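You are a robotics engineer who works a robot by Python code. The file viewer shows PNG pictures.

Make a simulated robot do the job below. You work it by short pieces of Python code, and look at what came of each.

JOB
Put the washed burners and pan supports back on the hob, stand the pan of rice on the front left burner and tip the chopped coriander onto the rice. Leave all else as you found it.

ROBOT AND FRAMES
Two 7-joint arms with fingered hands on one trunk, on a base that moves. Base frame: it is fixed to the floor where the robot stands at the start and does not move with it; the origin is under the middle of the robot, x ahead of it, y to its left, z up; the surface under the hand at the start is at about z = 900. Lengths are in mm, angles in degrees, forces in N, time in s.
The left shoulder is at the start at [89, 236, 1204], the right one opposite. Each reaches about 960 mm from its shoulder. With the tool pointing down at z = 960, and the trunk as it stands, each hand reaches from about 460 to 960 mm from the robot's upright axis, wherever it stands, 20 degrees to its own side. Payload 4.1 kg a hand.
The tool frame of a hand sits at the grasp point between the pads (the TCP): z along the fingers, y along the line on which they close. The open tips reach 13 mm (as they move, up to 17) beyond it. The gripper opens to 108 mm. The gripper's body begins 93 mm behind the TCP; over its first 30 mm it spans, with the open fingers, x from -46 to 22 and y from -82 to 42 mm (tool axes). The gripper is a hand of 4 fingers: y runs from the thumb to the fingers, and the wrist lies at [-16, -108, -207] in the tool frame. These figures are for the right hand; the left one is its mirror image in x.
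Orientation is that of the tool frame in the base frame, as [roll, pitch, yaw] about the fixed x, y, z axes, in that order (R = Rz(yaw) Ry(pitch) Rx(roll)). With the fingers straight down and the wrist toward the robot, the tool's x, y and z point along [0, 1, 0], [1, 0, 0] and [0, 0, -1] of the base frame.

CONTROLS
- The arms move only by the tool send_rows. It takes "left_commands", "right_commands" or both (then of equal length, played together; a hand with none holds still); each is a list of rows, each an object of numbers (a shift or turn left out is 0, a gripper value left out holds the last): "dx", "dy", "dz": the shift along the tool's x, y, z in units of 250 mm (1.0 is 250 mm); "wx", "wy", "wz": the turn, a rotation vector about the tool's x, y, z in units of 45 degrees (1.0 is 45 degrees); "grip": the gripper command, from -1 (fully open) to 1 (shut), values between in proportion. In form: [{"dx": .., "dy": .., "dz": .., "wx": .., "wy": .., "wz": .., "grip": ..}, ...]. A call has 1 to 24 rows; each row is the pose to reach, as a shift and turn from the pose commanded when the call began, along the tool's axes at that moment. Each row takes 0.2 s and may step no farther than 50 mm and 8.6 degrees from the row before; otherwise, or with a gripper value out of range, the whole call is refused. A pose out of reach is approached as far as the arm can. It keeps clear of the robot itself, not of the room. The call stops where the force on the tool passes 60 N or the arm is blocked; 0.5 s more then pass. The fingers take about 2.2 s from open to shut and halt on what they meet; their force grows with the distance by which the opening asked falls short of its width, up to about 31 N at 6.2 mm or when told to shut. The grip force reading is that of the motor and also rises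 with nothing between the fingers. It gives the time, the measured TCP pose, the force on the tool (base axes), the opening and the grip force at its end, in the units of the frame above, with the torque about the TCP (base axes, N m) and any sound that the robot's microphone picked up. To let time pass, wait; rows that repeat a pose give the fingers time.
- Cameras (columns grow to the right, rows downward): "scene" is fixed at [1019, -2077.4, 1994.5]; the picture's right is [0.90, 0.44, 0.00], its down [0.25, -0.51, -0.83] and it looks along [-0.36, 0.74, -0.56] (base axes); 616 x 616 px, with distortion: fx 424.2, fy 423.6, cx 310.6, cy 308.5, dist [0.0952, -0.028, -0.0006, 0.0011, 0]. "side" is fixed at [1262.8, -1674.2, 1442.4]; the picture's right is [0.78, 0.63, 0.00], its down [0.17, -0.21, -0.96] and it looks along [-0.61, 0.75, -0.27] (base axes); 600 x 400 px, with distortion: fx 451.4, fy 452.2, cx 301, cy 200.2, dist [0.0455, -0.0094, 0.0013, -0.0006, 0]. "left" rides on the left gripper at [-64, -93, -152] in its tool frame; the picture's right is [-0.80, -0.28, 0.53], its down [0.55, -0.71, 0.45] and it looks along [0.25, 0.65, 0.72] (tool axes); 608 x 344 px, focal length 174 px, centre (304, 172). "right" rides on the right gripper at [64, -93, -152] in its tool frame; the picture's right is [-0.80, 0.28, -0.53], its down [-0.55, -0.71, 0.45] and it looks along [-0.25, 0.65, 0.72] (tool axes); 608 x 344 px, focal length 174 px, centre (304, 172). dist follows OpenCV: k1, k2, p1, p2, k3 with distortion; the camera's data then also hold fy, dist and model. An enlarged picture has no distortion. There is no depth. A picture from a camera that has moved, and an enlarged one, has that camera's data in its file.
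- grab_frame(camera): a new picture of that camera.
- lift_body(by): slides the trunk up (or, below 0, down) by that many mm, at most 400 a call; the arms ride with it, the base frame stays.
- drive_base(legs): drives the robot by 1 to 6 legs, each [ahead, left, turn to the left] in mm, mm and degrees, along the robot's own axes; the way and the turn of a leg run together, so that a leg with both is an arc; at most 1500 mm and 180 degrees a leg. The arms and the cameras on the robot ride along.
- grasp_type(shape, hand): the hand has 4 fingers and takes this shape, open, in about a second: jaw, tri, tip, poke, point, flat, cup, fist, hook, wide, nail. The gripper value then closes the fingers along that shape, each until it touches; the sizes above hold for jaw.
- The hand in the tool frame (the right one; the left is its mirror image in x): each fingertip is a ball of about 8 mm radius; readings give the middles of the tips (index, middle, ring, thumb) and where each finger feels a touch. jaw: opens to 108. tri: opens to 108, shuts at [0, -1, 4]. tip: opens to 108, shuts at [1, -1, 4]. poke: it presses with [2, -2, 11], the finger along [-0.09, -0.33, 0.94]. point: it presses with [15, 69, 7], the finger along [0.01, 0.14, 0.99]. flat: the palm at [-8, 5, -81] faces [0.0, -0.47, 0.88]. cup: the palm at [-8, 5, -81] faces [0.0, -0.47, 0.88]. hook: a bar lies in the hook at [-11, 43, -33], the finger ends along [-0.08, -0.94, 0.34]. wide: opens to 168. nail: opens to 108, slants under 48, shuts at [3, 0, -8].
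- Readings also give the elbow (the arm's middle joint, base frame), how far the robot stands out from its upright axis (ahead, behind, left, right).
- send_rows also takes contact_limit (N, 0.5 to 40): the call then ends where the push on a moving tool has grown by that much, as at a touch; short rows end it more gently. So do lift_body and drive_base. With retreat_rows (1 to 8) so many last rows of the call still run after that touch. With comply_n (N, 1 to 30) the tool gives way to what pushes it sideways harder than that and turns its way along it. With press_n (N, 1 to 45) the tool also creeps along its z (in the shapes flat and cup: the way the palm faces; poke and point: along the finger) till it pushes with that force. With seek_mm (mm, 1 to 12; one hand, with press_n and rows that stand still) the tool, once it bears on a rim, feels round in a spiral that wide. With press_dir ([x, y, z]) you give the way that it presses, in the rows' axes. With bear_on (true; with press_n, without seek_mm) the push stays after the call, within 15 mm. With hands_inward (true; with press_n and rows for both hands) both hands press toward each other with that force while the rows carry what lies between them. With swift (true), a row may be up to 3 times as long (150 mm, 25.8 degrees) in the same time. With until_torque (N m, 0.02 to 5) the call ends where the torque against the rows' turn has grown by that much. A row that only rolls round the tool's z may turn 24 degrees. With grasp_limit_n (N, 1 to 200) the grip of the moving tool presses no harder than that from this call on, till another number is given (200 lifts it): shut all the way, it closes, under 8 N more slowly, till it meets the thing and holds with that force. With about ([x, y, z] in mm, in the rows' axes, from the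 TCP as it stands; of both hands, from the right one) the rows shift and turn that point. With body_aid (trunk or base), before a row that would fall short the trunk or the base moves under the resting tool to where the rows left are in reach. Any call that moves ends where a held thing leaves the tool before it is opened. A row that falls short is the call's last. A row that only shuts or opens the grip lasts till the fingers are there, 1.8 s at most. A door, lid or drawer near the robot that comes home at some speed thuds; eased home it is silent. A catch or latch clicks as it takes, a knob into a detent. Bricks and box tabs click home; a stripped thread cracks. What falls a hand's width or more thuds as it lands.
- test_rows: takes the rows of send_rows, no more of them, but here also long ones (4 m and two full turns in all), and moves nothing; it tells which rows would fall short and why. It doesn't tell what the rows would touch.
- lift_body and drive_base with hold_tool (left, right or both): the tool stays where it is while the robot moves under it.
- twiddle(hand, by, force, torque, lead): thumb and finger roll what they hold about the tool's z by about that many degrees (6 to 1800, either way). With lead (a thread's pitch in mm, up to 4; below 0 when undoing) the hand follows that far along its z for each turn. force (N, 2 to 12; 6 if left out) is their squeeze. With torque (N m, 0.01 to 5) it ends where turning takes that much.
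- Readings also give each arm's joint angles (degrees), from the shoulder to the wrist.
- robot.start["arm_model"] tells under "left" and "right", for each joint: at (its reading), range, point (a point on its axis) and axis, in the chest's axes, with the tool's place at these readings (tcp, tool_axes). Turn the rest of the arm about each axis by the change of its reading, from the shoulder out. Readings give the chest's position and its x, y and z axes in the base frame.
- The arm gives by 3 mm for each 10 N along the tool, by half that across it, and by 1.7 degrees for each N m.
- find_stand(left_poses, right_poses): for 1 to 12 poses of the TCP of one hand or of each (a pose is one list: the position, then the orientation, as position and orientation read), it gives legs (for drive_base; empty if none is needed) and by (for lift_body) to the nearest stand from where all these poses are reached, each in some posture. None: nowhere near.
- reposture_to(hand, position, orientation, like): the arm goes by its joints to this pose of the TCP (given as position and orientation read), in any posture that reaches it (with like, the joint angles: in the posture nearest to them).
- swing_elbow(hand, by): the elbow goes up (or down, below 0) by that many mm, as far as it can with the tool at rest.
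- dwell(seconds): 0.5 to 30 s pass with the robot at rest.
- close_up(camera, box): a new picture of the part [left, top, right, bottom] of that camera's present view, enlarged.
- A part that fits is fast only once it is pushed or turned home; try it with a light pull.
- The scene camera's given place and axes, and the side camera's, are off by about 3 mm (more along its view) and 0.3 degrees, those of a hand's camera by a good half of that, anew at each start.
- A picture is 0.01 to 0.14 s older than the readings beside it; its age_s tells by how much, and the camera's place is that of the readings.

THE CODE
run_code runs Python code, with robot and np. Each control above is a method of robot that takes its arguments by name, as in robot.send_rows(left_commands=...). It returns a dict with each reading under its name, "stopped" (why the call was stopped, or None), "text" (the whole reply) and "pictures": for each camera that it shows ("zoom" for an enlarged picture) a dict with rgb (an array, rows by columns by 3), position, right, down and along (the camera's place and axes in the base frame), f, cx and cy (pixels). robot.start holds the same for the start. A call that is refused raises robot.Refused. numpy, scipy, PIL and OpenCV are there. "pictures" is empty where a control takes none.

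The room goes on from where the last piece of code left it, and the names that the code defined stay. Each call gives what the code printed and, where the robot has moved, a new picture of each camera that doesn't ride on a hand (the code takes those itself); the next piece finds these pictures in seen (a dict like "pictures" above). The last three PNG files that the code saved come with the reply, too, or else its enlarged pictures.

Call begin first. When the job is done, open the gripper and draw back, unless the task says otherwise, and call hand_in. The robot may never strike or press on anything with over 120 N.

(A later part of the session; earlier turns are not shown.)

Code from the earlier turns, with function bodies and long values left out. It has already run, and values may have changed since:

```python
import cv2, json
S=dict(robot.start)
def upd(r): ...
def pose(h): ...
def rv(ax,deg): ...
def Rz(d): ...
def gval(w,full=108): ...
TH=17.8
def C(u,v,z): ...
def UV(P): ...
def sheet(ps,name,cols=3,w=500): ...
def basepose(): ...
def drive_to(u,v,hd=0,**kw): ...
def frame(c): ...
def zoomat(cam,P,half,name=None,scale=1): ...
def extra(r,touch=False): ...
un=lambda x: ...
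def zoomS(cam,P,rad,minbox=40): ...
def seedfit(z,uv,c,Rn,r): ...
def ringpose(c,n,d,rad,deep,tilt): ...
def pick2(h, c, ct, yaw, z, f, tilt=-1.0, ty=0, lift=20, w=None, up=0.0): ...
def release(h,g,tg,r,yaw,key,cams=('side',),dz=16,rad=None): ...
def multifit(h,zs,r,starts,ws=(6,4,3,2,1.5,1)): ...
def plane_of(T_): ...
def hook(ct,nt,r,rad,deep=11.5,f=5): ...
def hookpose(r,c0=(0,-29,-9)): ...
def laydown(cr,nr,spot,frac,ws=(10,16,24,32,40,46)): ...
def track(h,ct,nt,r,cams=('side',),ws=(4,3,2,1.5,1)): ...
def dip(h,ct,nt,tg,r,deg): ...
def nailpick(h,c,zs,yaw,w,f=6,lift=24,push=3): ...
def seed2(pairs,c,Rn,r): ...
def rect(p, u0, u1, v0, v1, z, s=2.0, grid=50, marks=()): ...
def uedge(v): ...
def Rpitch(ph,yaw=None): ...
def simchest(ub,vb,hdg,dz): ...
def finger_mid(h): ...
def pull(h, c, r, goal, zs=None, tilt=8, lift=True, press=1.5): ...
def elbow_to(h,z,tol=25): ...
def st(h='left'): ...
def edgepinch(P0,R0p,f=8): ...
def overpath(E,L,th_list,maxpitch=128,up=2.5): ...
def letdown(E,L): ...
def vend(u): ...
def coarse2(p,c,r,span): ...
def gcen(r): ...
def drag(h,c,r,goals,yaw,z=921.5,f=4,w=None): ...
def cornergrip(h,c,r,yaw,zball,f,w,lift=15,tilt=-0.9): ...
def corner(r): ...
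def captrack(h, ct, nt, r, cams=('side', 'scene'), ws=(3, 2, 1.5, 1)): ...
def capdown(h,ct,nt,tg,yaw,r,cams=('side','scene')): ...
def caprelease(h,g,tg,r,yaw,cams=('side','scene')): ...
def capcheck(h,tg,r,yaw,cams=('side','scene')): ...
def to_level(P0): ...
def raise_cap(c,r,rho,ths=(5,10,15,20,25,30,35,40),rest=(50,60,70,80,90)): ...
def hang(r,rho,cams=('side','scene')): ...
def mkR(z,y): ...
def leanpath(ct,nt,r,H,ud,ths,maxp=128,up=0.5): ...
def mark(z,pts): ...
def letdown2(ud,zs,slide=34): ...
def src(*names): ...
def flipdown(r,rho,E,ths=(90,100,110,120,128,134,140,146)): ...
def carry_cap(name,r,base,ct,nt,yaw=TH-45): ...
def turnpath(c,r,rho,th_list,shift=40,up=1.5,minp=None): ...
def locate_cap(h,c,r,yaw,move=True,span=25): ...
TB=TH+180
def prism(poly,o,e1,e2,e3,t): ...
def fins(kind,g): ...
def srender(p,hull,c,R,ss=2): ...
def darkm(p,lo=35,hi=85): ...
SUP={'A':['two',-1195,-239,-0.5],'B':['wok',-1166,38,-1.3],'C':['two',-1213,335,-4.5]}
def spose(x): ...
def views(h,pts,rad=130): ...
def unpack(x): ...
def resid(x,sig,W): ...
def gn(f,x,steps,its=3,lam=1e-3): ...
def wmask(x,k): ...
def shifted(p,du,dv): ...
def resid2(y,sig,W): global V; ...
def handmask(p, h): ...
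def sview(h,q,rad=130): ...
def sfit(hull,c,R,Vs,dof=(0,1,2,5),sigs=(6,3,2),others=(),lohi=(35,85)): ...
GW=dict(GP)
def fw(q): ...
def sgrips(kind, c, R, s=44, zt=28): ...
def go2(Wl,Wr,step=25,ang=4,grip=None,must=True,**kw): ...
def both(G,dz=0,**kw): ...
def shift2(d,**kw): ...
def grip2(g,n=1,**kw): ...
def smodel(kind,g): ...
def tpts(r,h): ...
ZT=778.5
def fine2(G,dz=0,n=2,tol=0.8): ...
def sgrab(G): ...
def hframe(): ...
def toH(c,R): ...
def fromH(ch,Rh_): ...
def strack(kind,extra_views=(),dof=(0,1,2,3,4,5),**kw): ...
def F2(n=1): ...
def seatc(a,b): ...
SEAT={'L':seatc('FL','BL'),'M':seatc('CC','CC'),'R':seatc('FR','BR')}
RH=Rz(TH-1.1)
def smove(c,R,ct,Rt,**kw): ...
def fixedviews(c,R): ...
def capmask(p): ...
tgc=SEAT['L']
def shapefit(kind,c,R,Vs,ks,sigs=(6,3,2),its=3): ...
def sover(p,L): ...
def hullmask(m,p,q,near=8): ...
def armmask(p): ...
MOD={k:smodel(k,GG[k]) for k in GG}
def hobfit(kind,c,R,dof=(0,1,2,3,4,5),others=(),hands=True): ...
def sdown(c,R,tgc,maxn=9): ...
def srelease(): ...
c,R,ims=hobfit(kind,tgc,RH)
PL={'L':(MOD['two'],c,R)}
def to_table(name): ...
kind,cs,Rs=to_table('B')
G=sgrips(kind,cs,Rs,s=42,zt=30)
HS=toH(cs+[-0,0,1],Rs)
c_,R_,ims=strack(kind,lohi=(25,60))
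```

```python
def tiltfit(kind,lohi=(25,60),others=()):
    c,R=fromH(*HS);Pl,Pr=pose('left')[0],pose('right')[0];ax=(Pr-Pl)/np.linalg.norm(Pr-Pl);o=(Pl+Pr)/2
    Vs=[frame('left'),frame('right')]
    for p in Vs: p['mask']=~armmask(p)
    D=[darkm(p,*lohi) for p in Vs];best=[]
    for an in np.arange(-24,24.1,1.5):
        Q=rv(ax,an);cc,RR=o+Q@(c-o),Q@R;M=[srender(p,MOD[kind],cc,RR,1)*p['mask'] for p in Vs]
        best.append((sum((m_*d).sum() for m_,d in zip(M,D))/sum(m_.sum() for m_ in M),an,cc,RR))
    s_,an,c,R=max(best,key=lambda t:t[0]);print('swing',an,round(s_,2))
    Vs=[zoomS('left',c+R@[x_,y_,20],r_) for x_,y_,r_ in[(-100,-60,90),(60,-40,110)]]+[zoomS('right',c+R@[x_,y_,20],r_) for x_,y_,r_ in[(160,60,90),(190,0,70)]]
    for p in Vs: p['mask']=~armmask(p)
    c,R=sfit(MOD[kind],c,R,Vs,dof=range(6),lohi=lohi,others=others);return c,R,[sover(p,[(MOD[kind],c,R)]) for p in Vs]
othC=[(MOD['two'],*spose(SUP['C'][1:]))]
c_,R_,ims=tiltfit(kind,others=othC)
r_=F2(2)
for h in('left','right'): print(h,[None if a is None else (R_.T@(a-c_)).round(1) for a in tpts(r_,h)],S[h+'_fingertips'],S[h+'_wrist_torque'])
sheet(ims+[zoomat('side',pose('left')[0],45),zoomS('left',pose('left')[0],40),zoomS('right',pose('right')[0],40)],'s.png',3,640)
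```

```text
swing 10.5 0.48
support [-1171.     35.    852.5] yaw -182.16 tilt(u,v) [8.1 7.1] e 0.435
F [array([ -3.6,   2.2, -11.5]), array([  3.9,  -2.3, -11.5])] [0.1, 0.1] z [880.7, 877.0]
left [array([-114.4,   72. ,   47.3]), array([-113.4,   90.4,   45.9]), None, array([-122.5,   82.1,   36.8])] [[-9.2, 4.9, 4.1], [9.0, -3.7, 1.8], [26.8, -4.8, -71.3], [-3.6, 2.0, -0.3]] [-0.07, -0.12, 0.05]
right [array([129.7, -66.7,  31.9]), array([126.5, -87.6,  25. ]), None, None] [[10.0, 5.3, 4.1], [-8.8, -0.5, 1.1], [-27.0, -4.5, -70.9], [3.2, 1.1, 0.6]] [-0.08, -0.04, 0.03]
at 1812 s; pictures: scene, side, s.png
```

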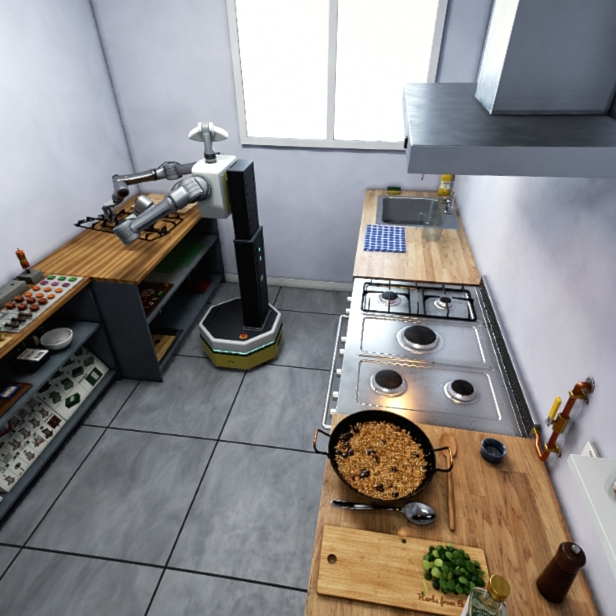

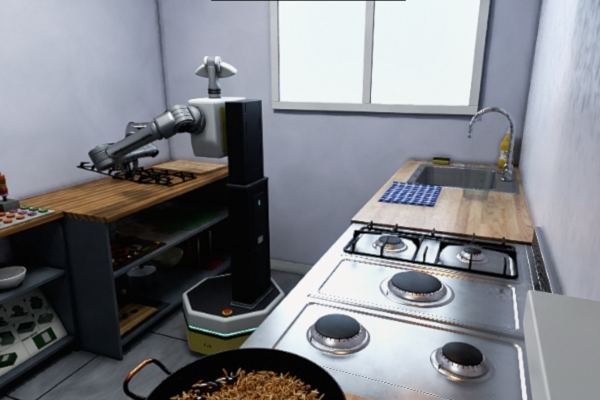

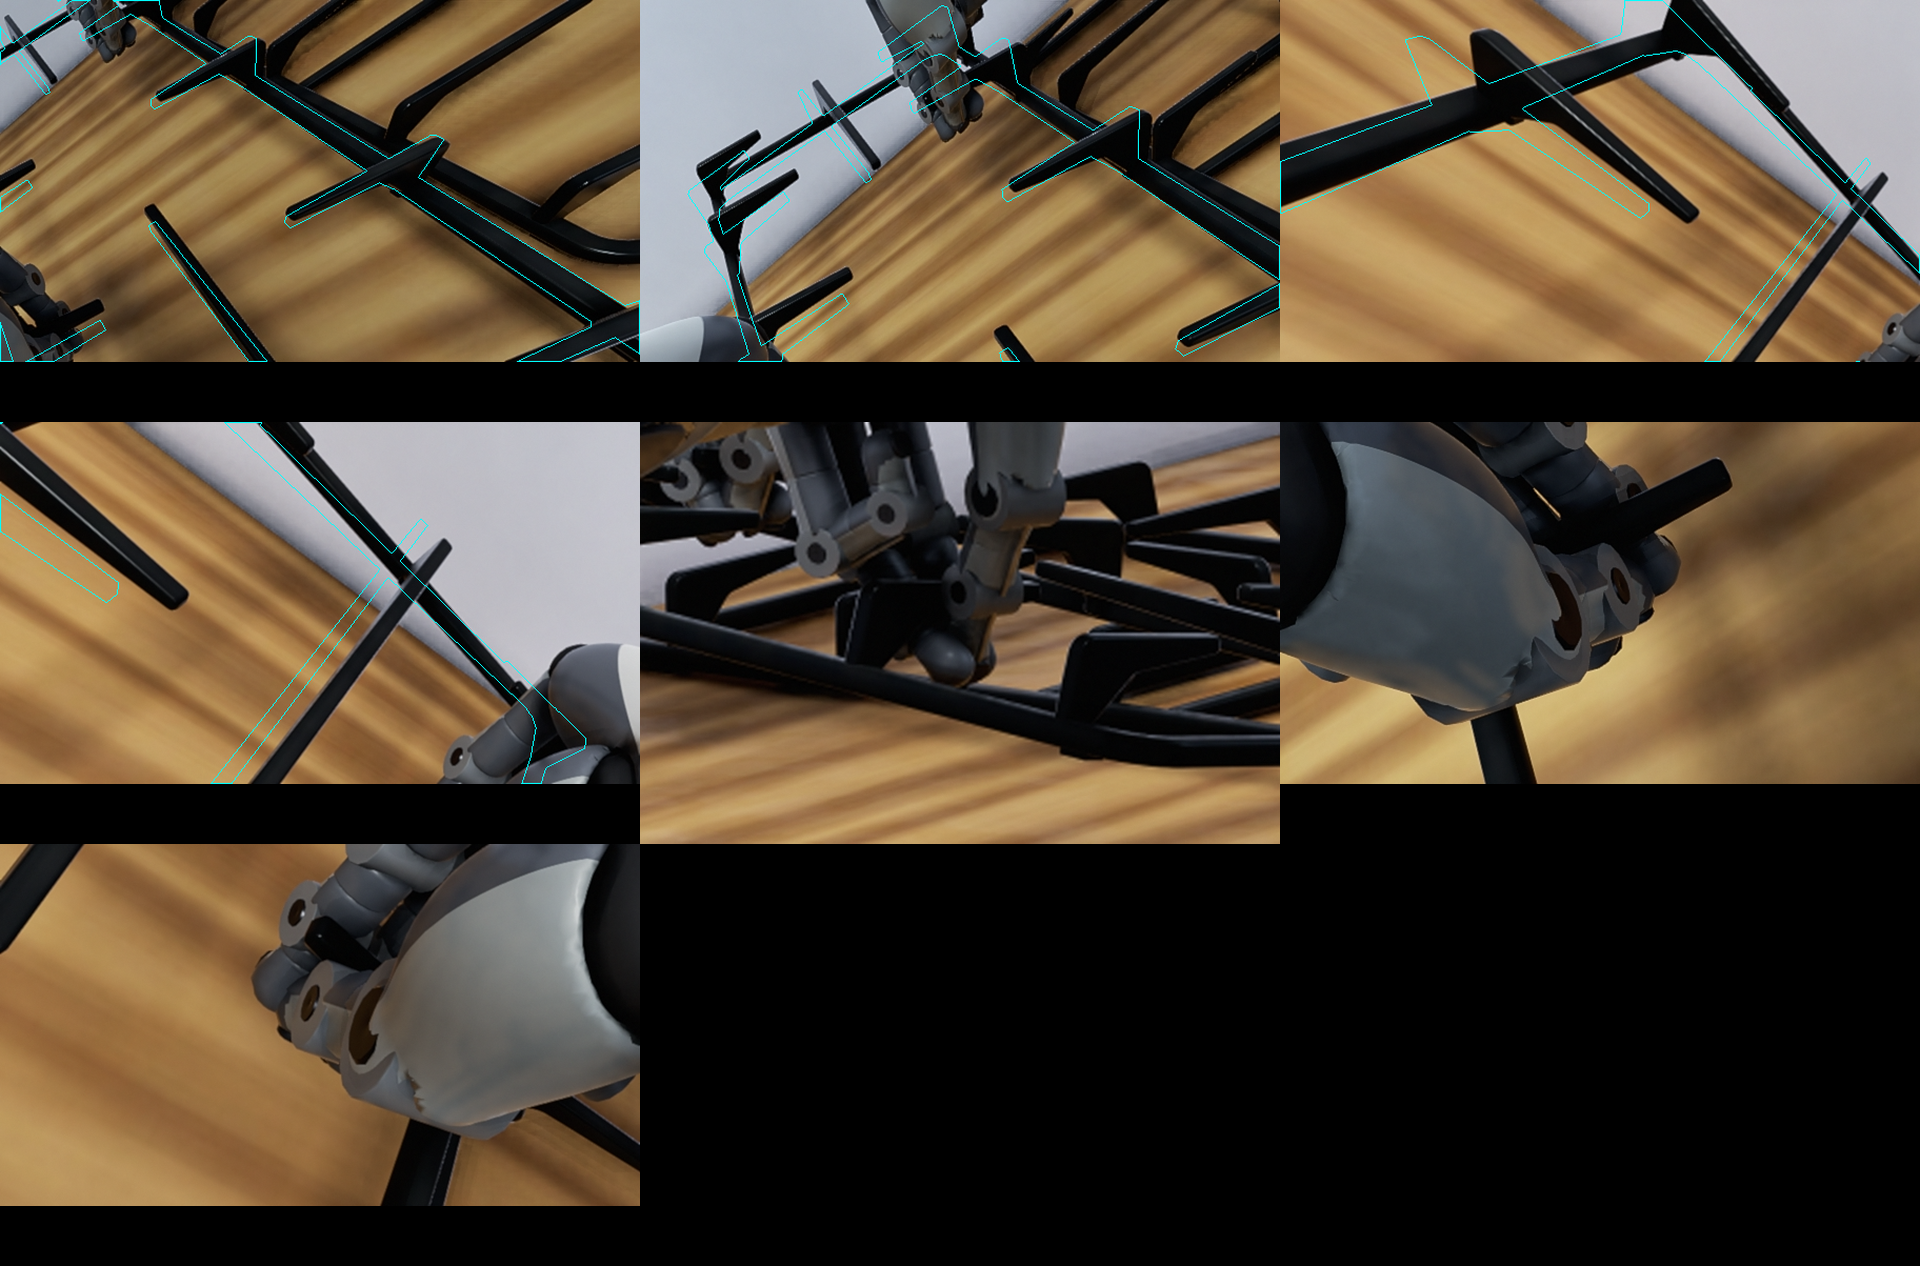

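```python
shift2(C(0,-15,0),step=5)
shift2(np.array([0,0,-30.]),step=4);F2()
shift2(np.array([0,0,-30.]),step=3);F2()
for i in range(10):
    shift2(np.array([0,0,-3.]));F2()
    if S['left_contact_force'][2]+S['right_contact_force'][2]>-9 or pose('right')[0][2]<795: break
sheet([zoomat('side',cs,170),zoomat('side',pose('left')[0],45),frame('left'),frame('right')],'s.png',2,800)
```

```text
F [array([ -5.1,   3.2, -11.6]), array([  4.4,  -3.1, -12. ])] [0.1, 0.1] z [849.1, 847.2]
F [array([ -3.7,   4.2, -11. ]), array([  4.3,  -2.9, -12. ])] [0.1, 0.1] z [819.0, 816.6]
F [array([ -6. ,   3.7, -10.2]), array([  5.2,  -3.5, -11.5])] [0.1, 0.1] z [816.8, 813.7]
F [array([ -5.6,   3.6, -11.4]), array([  5.8,  -2.7, -11.7])] [0.1, 0.1] z [813.5, 811.0]
F [array([ -5.3,   3.1, -11.6]), array([  6.3,  -4.5, -12.6])] [0.1, 0.1] z [811.6, 807.1]
F [array([ -5.9,   4. , -10.8]), array([  6. ,  -3.9, -12. ])] [0.1, 0.1] z [807.0, 804.1]
F [array([ -4.3,   3.3, -10.7]), array([  4.3,  -2.2, -11.5])] [0.1, 0.1] z [806.1, 800.9]
F [array([ -5.3,   3.3, -10.3]), array([ 4.7, -3.7, -9.9])] [0.1, 0.1] z [802.5, 800.6]
F [array([ -4.6,   3.3, -12.4]), array([ 4.1, -3.2, -5.7])] [0.1, 0.1] z [799.0, 797.1]
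F [array([ -5.7,   3.2, -13. ]), array([ 6.1, -2.6, -4.3])] [0.1, 0.1] z [796.9, 796.8]
F [array([-5. ,  2.8, -6.3]), array([ 6. , -3.4, -1.8])] [0.1, 0.1] z [795.3, 794.9]
at 1830 s; pictures: scene, side, s.png
```

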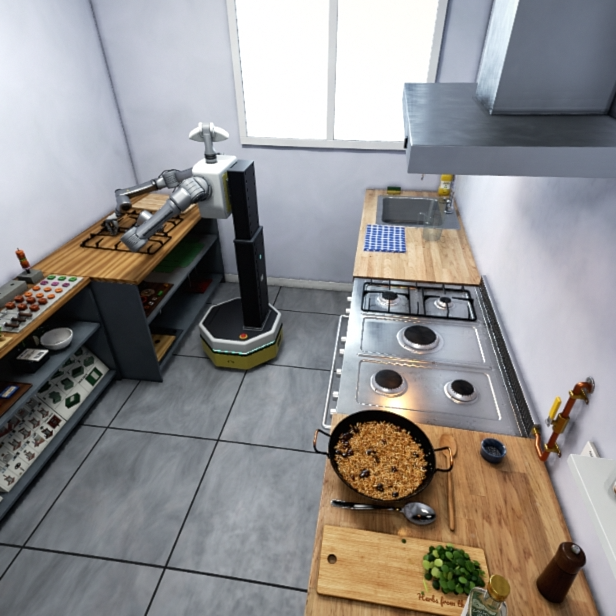

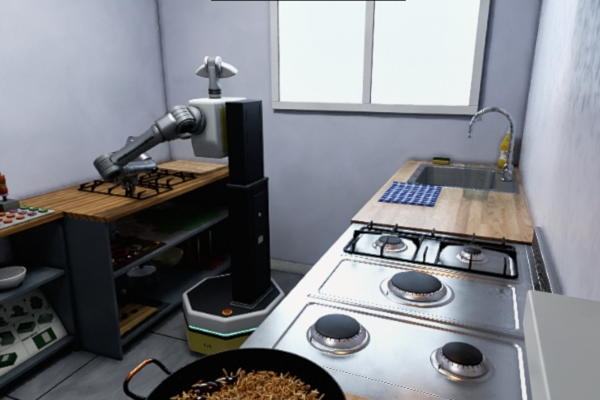

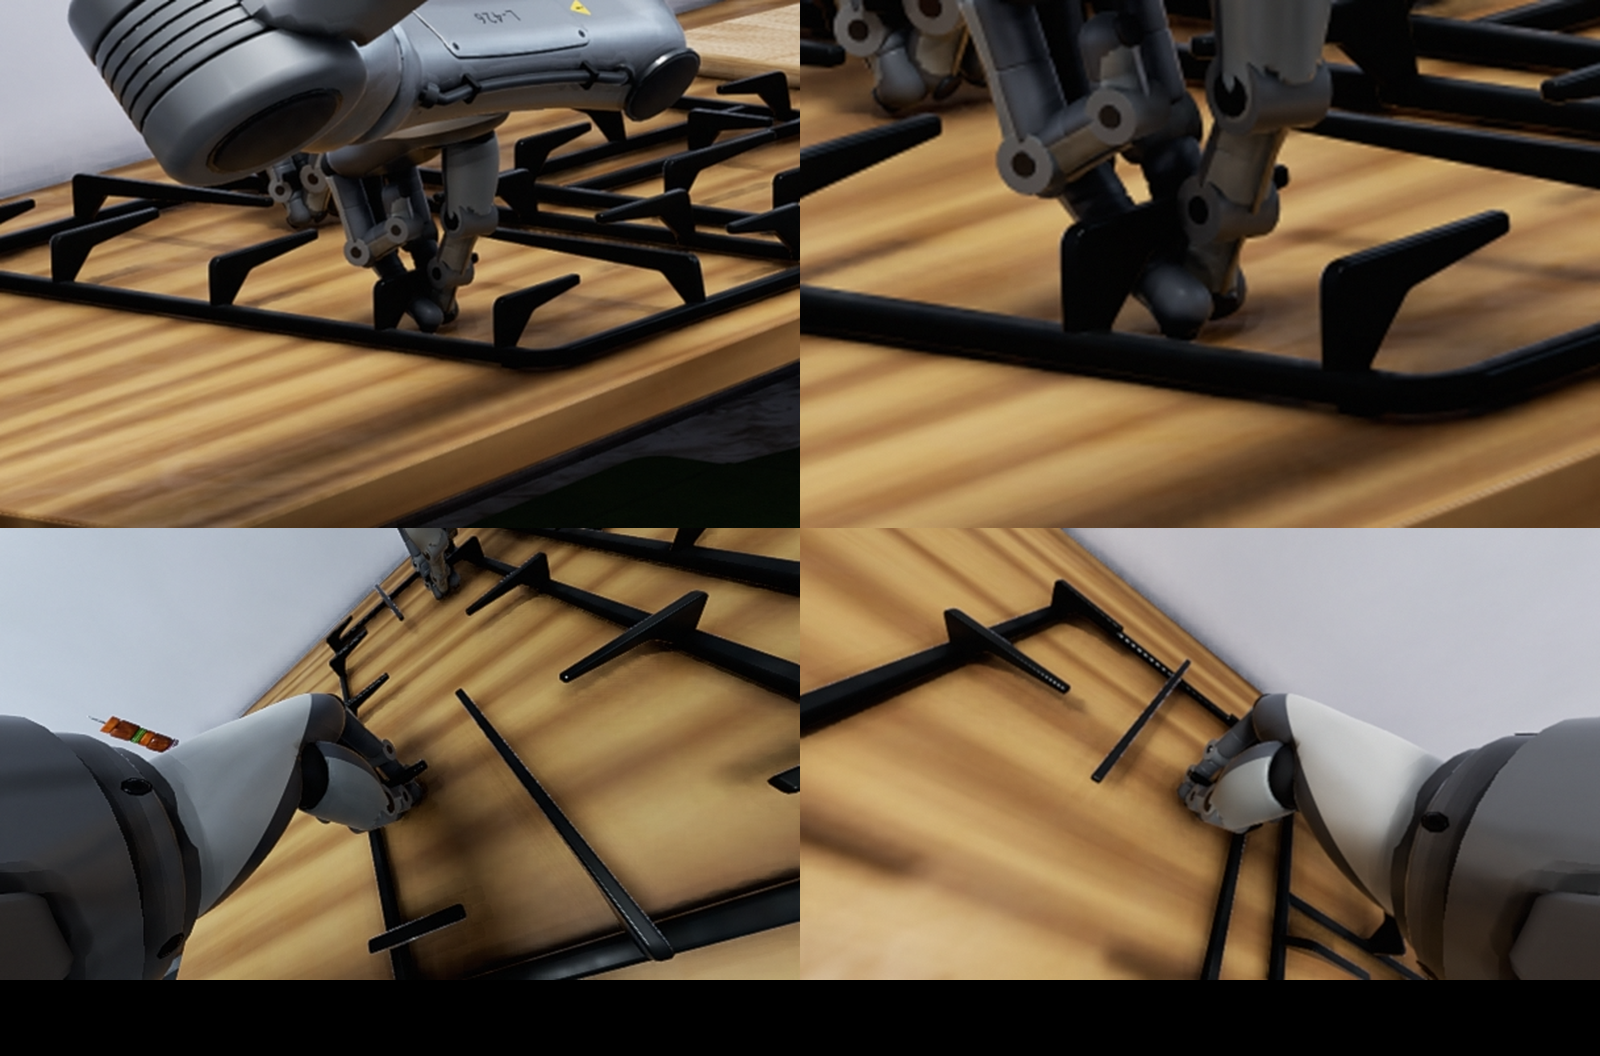

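```python
grip2(gval(10),2);grip2(gval(30),2);F2()
shift2(np.array([0,0,45.]),step=8,contact_limit=6);shift2(np.array([0,0,38.]),step=30)
def tablefit(kind,cs,Rs,oth,span=14):
    Vs=[zoomS('left',cs+Rs@[x_,y_,20],100) for x_,y_ in[(-130,-40),(30,-30)]]+[zoomS('right',cs+Rs@[x_,y_,20],90) for x_,y_ in[(130,50),(190,0)]]
    for p in Vs: p['mask']=~armmask(p)
    cs,Rs=sfit(MOD[kind],cs,Rs,Vs,dof=(0,1,5),others=oth,lohi=(25,60),sigs=(20,12,6,3,2))
    return cs,Rs,[sover(p,[(MOD[kind],cs,Rs)]) for p in Vs]
cs,Rs,ims=tablefit(kind,cs+C(-5,-5,0)-[0,0,1.5],Rs,othC);sheet(ims,'s.png',2,900)
```

```text
F [array([ 0.8, -0.1,  0.7]), array([ 0.9, -0.4, -0.2])] [30.0, 29.5] z [795.4, 795.4]
support [-1169.9    29.3   777. ] yaw -184.21 tilt(u,v) [0. 0.] e 0.246
at 1838 s; pictures: scene, side, s.png
```

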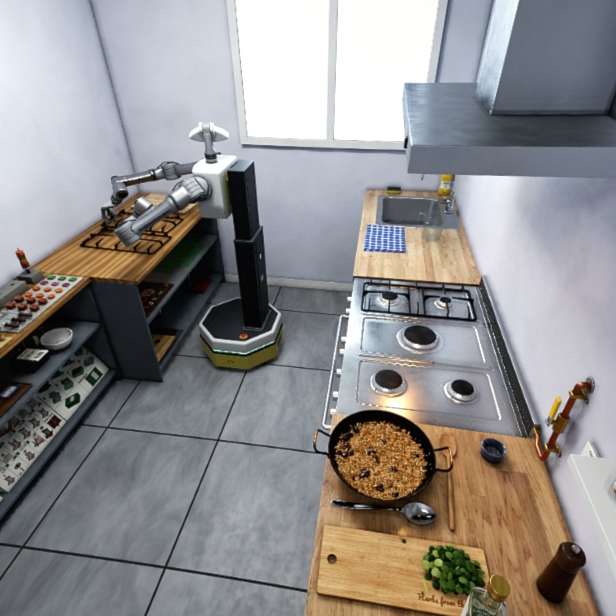

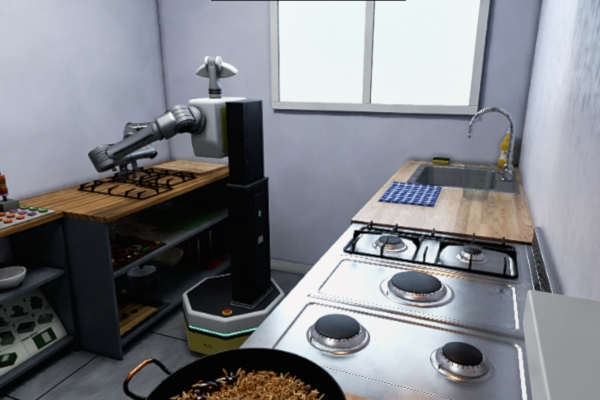

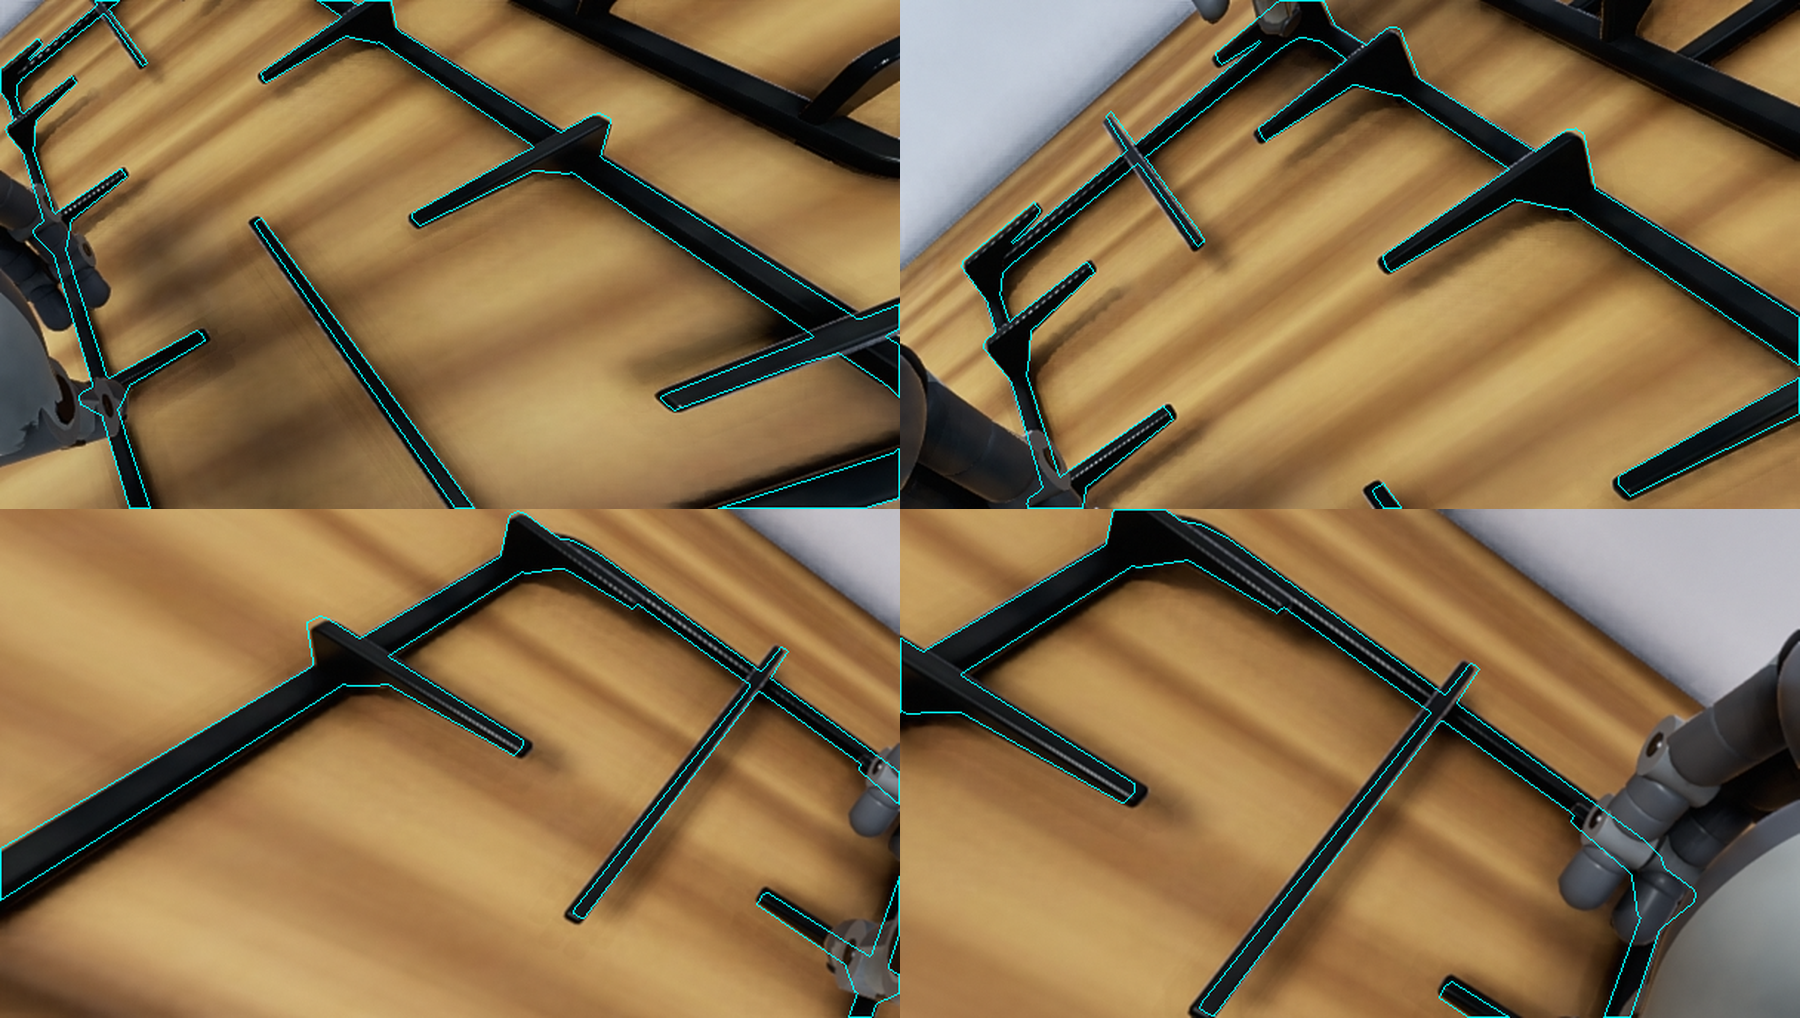

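```python
G=sgrips(kind,cs-Rs@[3,0,0],Rs,s=37,zt=31)
both(G,45,step=15)
sgrab(G)
HS=toH(cs+[0,0,2],Rs)
shift2(np.array([0,0,35.]),step=5);r_=F2(2)
def tiltfit(kind,lohi=(25,60),others=()):
    c,R=fromH(*HS);Pl,Pr=pose('left')[0],pose('right')[0];ax=(Pr-Pl)/np.linalg.norm(Pr-Pl);o=(Pl+Pr)/2+[0,0,8]
    Vs=[frame('left'),frame('right')]
    for p in Vs: p['mask']=~armmask(p)
    D=[cv2.GaussianBlur(darkm(p,*lohi),(0,0),1.5) for p in Vs];best=[]
    for an in np.arange(-18,18.1,2):
      for dy in(-8,-4,0,4,8):
        for dz in(0,4,8):
            Q=rv(ax,an);cc,RR=o+Q@(c+R@[0,dy,dz]-o),Q@R;M=[srender(p,MOD[kind],cc,RR,1)*p['mask'] for p in Vs]
            best.append((sum((m_*d).sum() for m_,d in zip(M,D))/sum(m_.sum() for m_ in M),an,dy,dz,cc,RR))
    s_,an,dy,dz,c,R=max(best,key=lambda t:t[0]);print('swing',an,dy,dz,round(s_,2))
    Vs=[zoomS('left',c+R@[x_,y_,20],r_) for x_,y_,r_ in[(-100,-60,90),(60,-40,110)]]+[zoomS('right',c+R@[x_,y_,20],r_) for x_,y_,r_ in[(160,60,90),(190,0,70)]]
    for p in Vs: p['mask']=~armmask(p)
    c,R=sfit(MOD[kind],c,R,Vs,dof=range(6),lohi=lohi,others=others,sigs=(12,6,3,2));return c,R,[sover(p,[(MOD[kind],c,R)]) for p in Vs]
c_,R_,ims=tiltfit(kind,others=othC)
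for h in('left','right'): print(h,[None if a is None else (R_.T@(a-c_)).round(1) for a in tpts(r_,h)],S[h+'_fingertips'],S[h+'_wrist_torque'])
sheet(ims+[zoomat('side',c_,170)],'s.png',3,640)
```

```text
left P [-980.1 -383.5  805. ] O [-179.7    0.1  -76.5] F [-2.1 -0.7 -6.4] T [0.03, -0.07, -0.04] w 0.1 gf 30.5 q [ 45  43 -77 119  15 -80  87]
  tips [array([-1055.4,   -57.4,   800.9]), array([-1055.4,   -74.5,   800.9]), array([-1047.7,   -63.6,   802. ])] 
  touch [array([-1056.5,   -57.2,   809. ]), array([-1057.4,   -73.2,   808.2]), None, array([-1050.2,   -63.8,   808.7])]
right P [-1260.5  -275.    803.1] O [-179.9   -0.4  -76.4] F [ 0.9 -0.7 -5.6] T [-0.06, -0.06, 0.07] w 0.3 gf 31.1 q [  68   25  -67   49 -133   51 -130]
  tips [array([-1291.2,   116.9,   799.1]), array([-1287.4,   133.4,   800.5]), array([-1282. ,   120.9,   802.1])] 
  touch [array([-1289.8,   117.7,   805.9]), array([-1288.2,   133.8,   806.5]), None, array([-1285.4,   120.5,   805.8])]
F [array([ -2.2,   2.4, -11. ]), array([  2.2,  -2.5, -11.2])] [0.1, 0.3] z [845.5, 842.5]
swing 2.0 0 0 0.73
support [-1172.2    28.5   819.9] yaw -184.37 tilt(u,v) [2.  1.8] e 0.209
left [array([-121.1,   76.6,   30.4]), array([-120.9,   98.5,   30.1]), None, array([-125.9,   81.7,   30.9])] [[-7.7, 5.6, 4.1], [11.0, 3.4, 2.1], [26.8, -4.9, -70.6], [-1.8, -2.0, 0.7]] [0.08, -0.04, -0.11]
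right [None, array([125.3, -93.9,  25.6]), None, array([121.3, -82. ,  23.3])] [[7.4, 5.9, 4.0], [-9.8, 2.7, 1.9], [-26.7, -4.7, -70.5], [3.3, -1.3, 1.3]] [-0.01, -0.03, 0.1]
at 1853 s; pictures: scene, side, s.png
```

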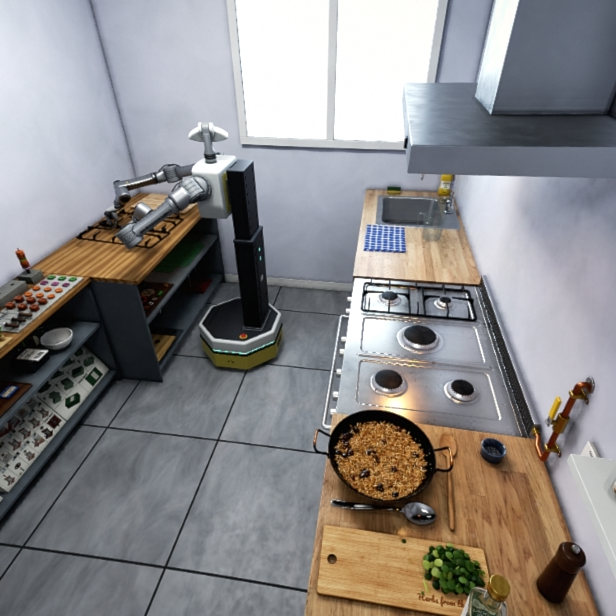

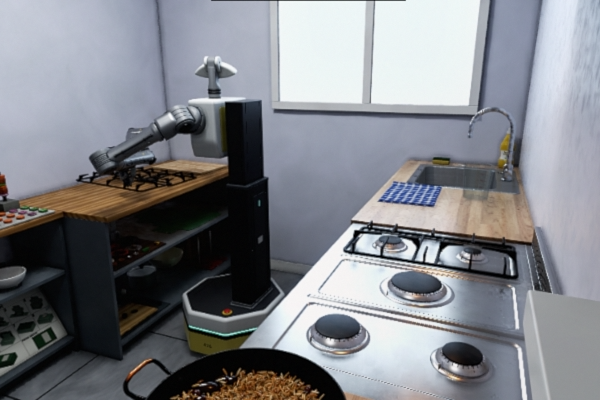

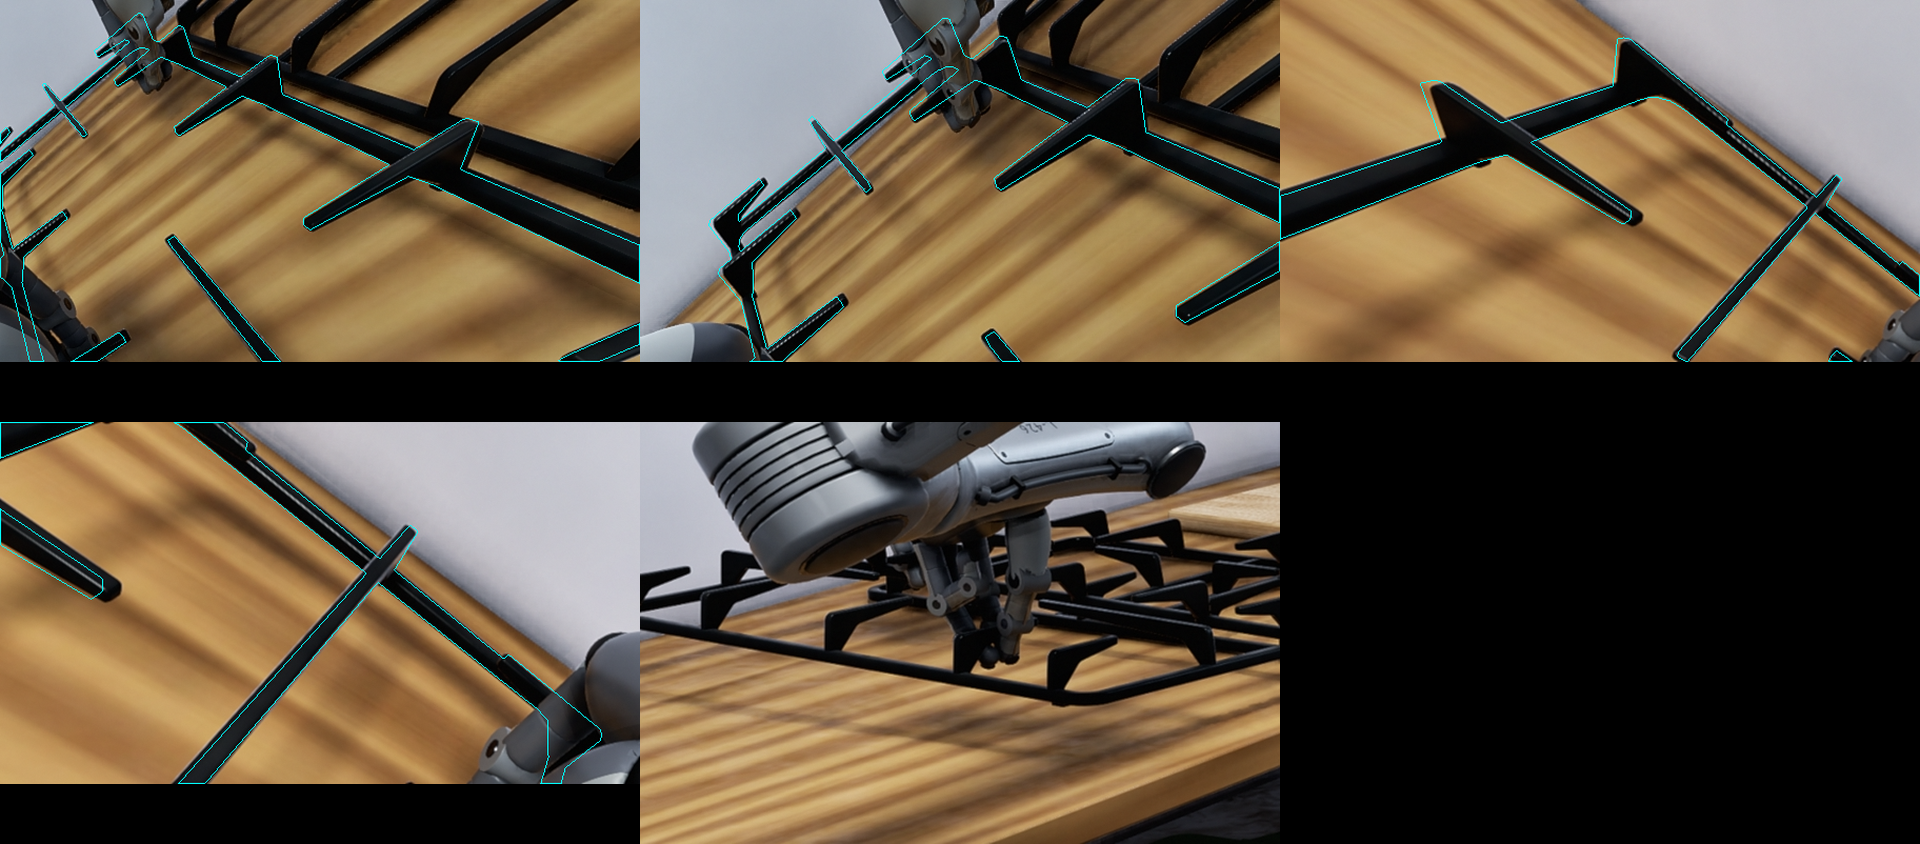

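```python
HS=toH(c_,R_)
def to_hob(seat):
    shift2(np.array([0,0,880-pose('left')[0][2]]),step=7)
    r_=upd(robot.lift_body(by=155));extra(r_)
    B,hd=basepose();drive_to(-330,UV(B)[1],hd-TH);drive_to(-330,-300,hd-TH);F2()
    r_=upd(robot.drive_base(legs=[[0,0,float(-((hd-TH)%360-90))]]));extra(r_);F2()
    tgc=SEAT[seat];vb=UV(tgc)[1]+13
    drive_to(-330,max(vb,-880),90);r_=upd(robot.drive_base(legs=[[0,0,-91]]));extra(r_);F2()
    if vb<-880: drive_to(-330,vb,-1)
    drive_to(-110,vb,-1);F2();c,R=fromH(*HS);print(UV(c));return tgc
tgc=to_hob('M')
c_,R_,ims=tiltfit(kind,lohi=(35,75),others=list(PL.values()));HS=toH(c_,R_)
sheet(ims+[sover(p,[(MOD[kind],c_,R_)]) for p in(zoomat('side',c_,170),zoomat('scene',c_,280))],'s.png',3,640)
```

```text
base [-329.2   18.7] -181.9
base [-335.4 -306.7] -181.9
F [array([ -0.6,   1.1, -12.8]), array([  0.9,  -0.9, -11.7])] [0.1, 0.3] z [1033.9, 1031.8]
F [array([  1. ,   1.2, -11. ]), array([ -0.1,  -1.1, -12.1])] [0.1, 0.3] z [1034.2, 1030.8]
base [-331.  -866.9] 90.7
F [array([  0. ,   0. , -11.8]), array([ -0.6,  -0. , -12.3])] [0.1, 0.3] z [1034.1, 1031.5]
base [-105.4 -858.9] -1.0
F [array([ -0.3,   0.3, -12.1]), array([ -0.3,   0.6, -12.3])] [0.1, 0.3] z [1034.4, 1031.9]
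[ 583.2 -859.8 1009.1]
swing -2.0 0 4 0.78
support [ 583.6 -860.  1013. ] yaw -3.42 tilt(u,v) [-0.5 -0.3] e 0.188
at 1880 s; pictures: scene, side, s.png
```

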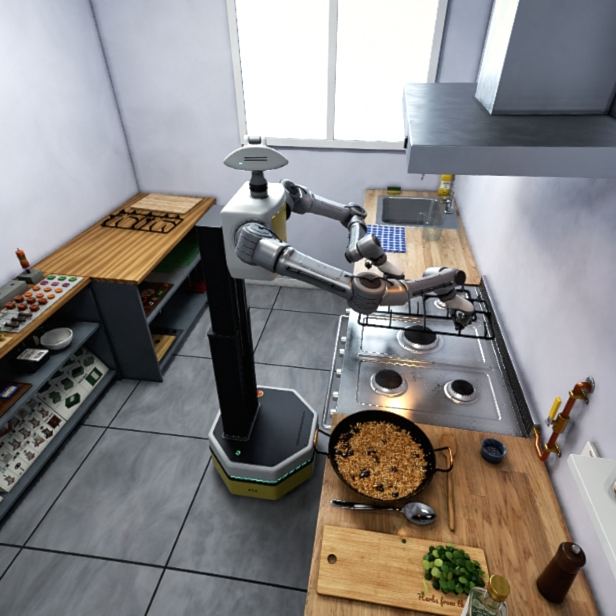

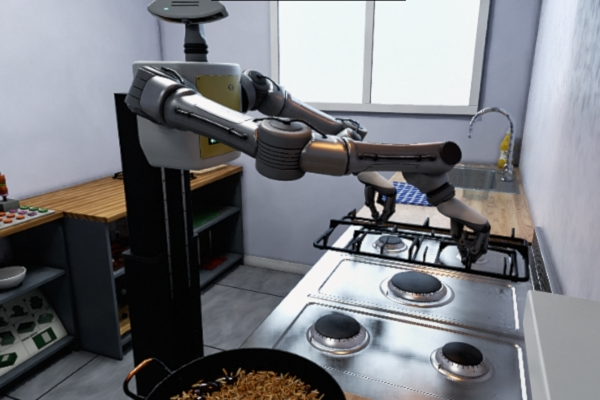

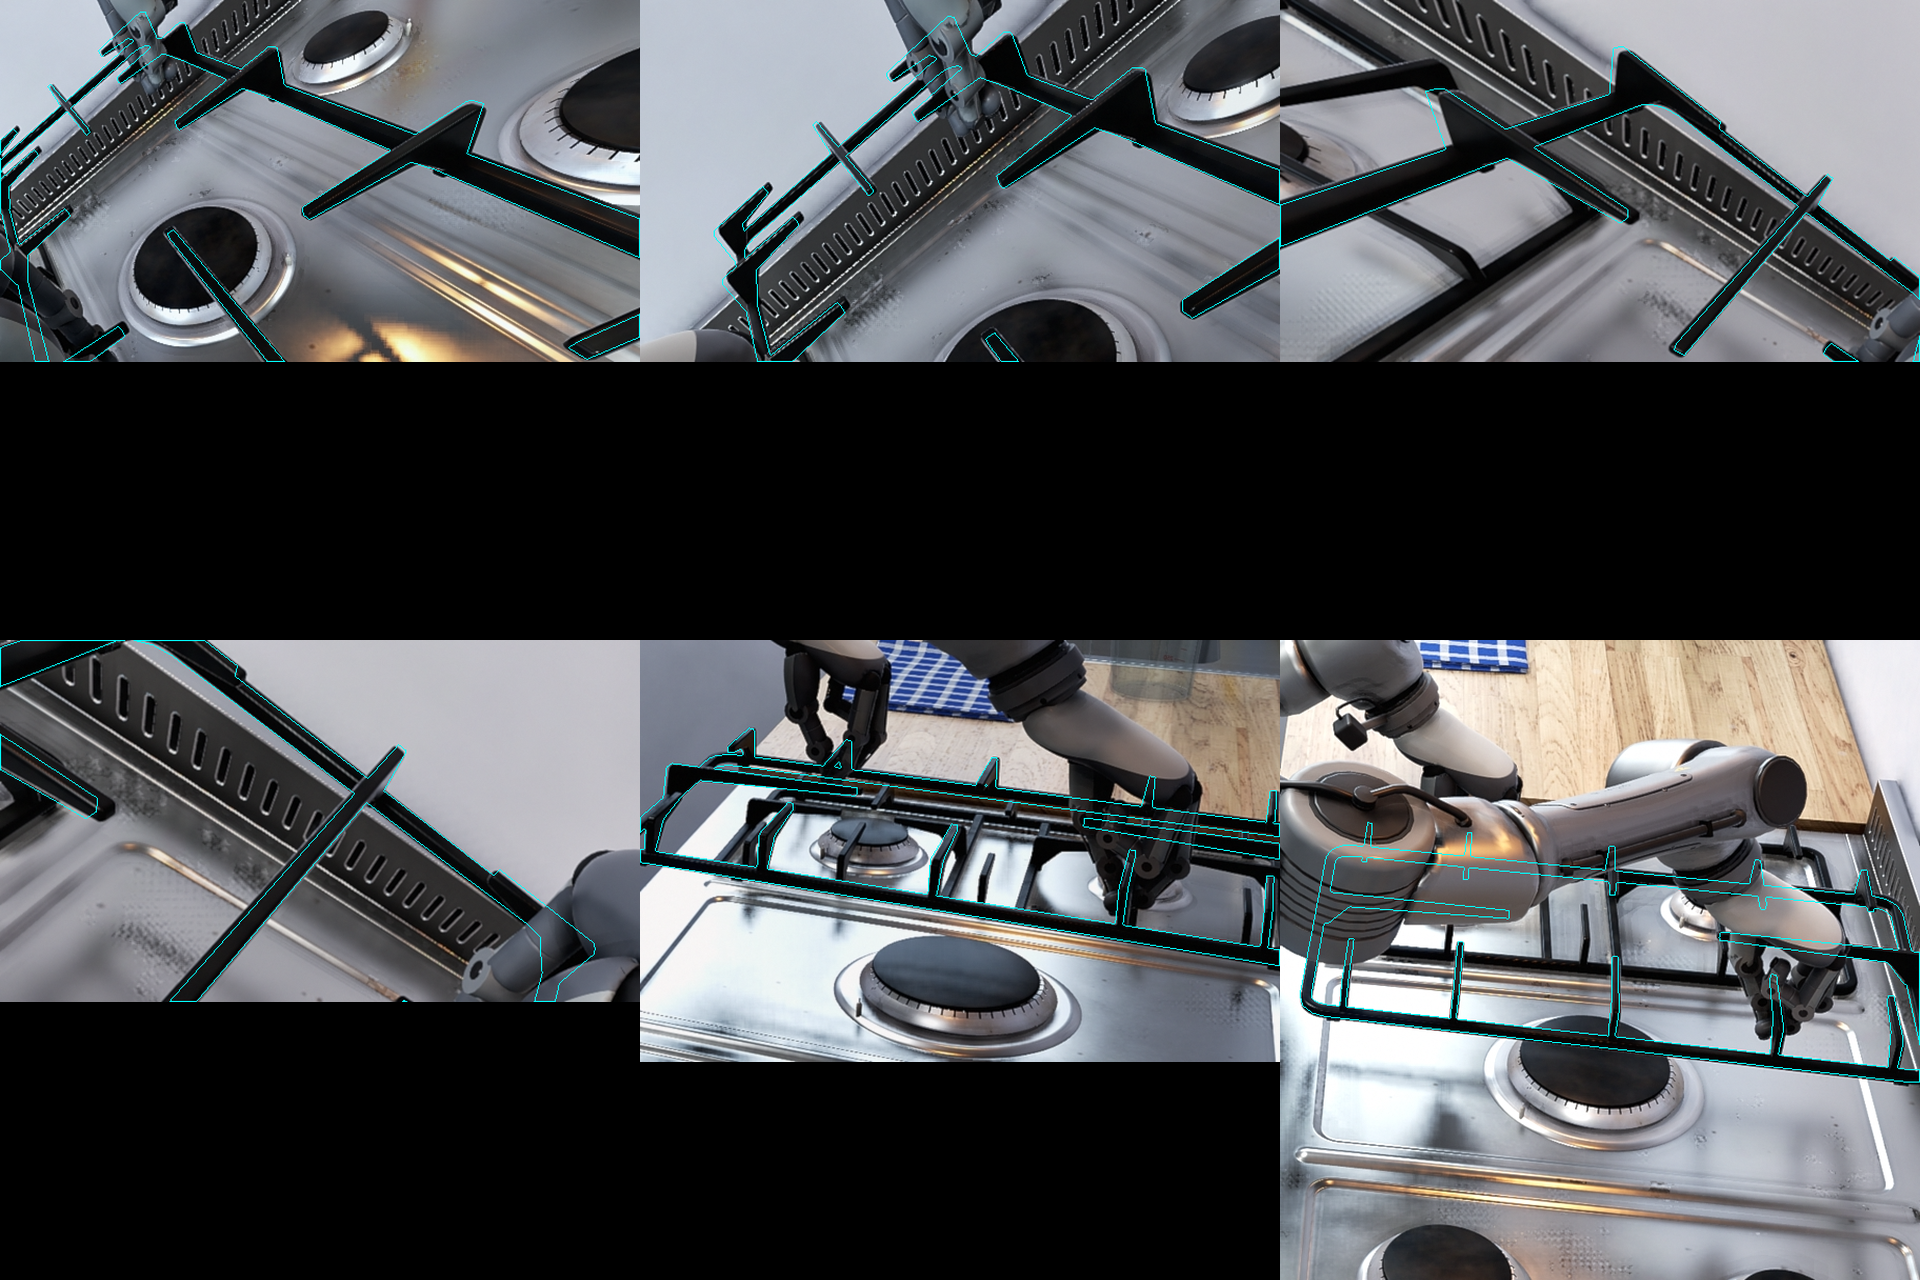

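```python
smove(c_,R_,np.r_[tgc[:2],c_[2]-30],RH,step=10,ang=1)
c,R=fromH(*HS);smove(c,R,tgc+[0,0,20],RH,step=10,ang=1)
c,R,ims=hobfit(kind,*fromH(*HS),others=list(PL.values()));HS=toH(c,R);print('off',UV(c-tgc));F2()
sheet(ims,'s.png',3,620)
```

```text
support [ 590.  -875.8  917.8] yaw -2.02 tilt(u,v) [-0.5 -1.7] e 0.192
off [ 3.5 -0.1 18.8]
F [array([  2.9,  -1.5, -12.2]), array([ -2.4,   1.3, -11.4])] [0.1, 0.3] z [940.3, 935.0]
at 1884 s; pictures: scene, side, s.png
```

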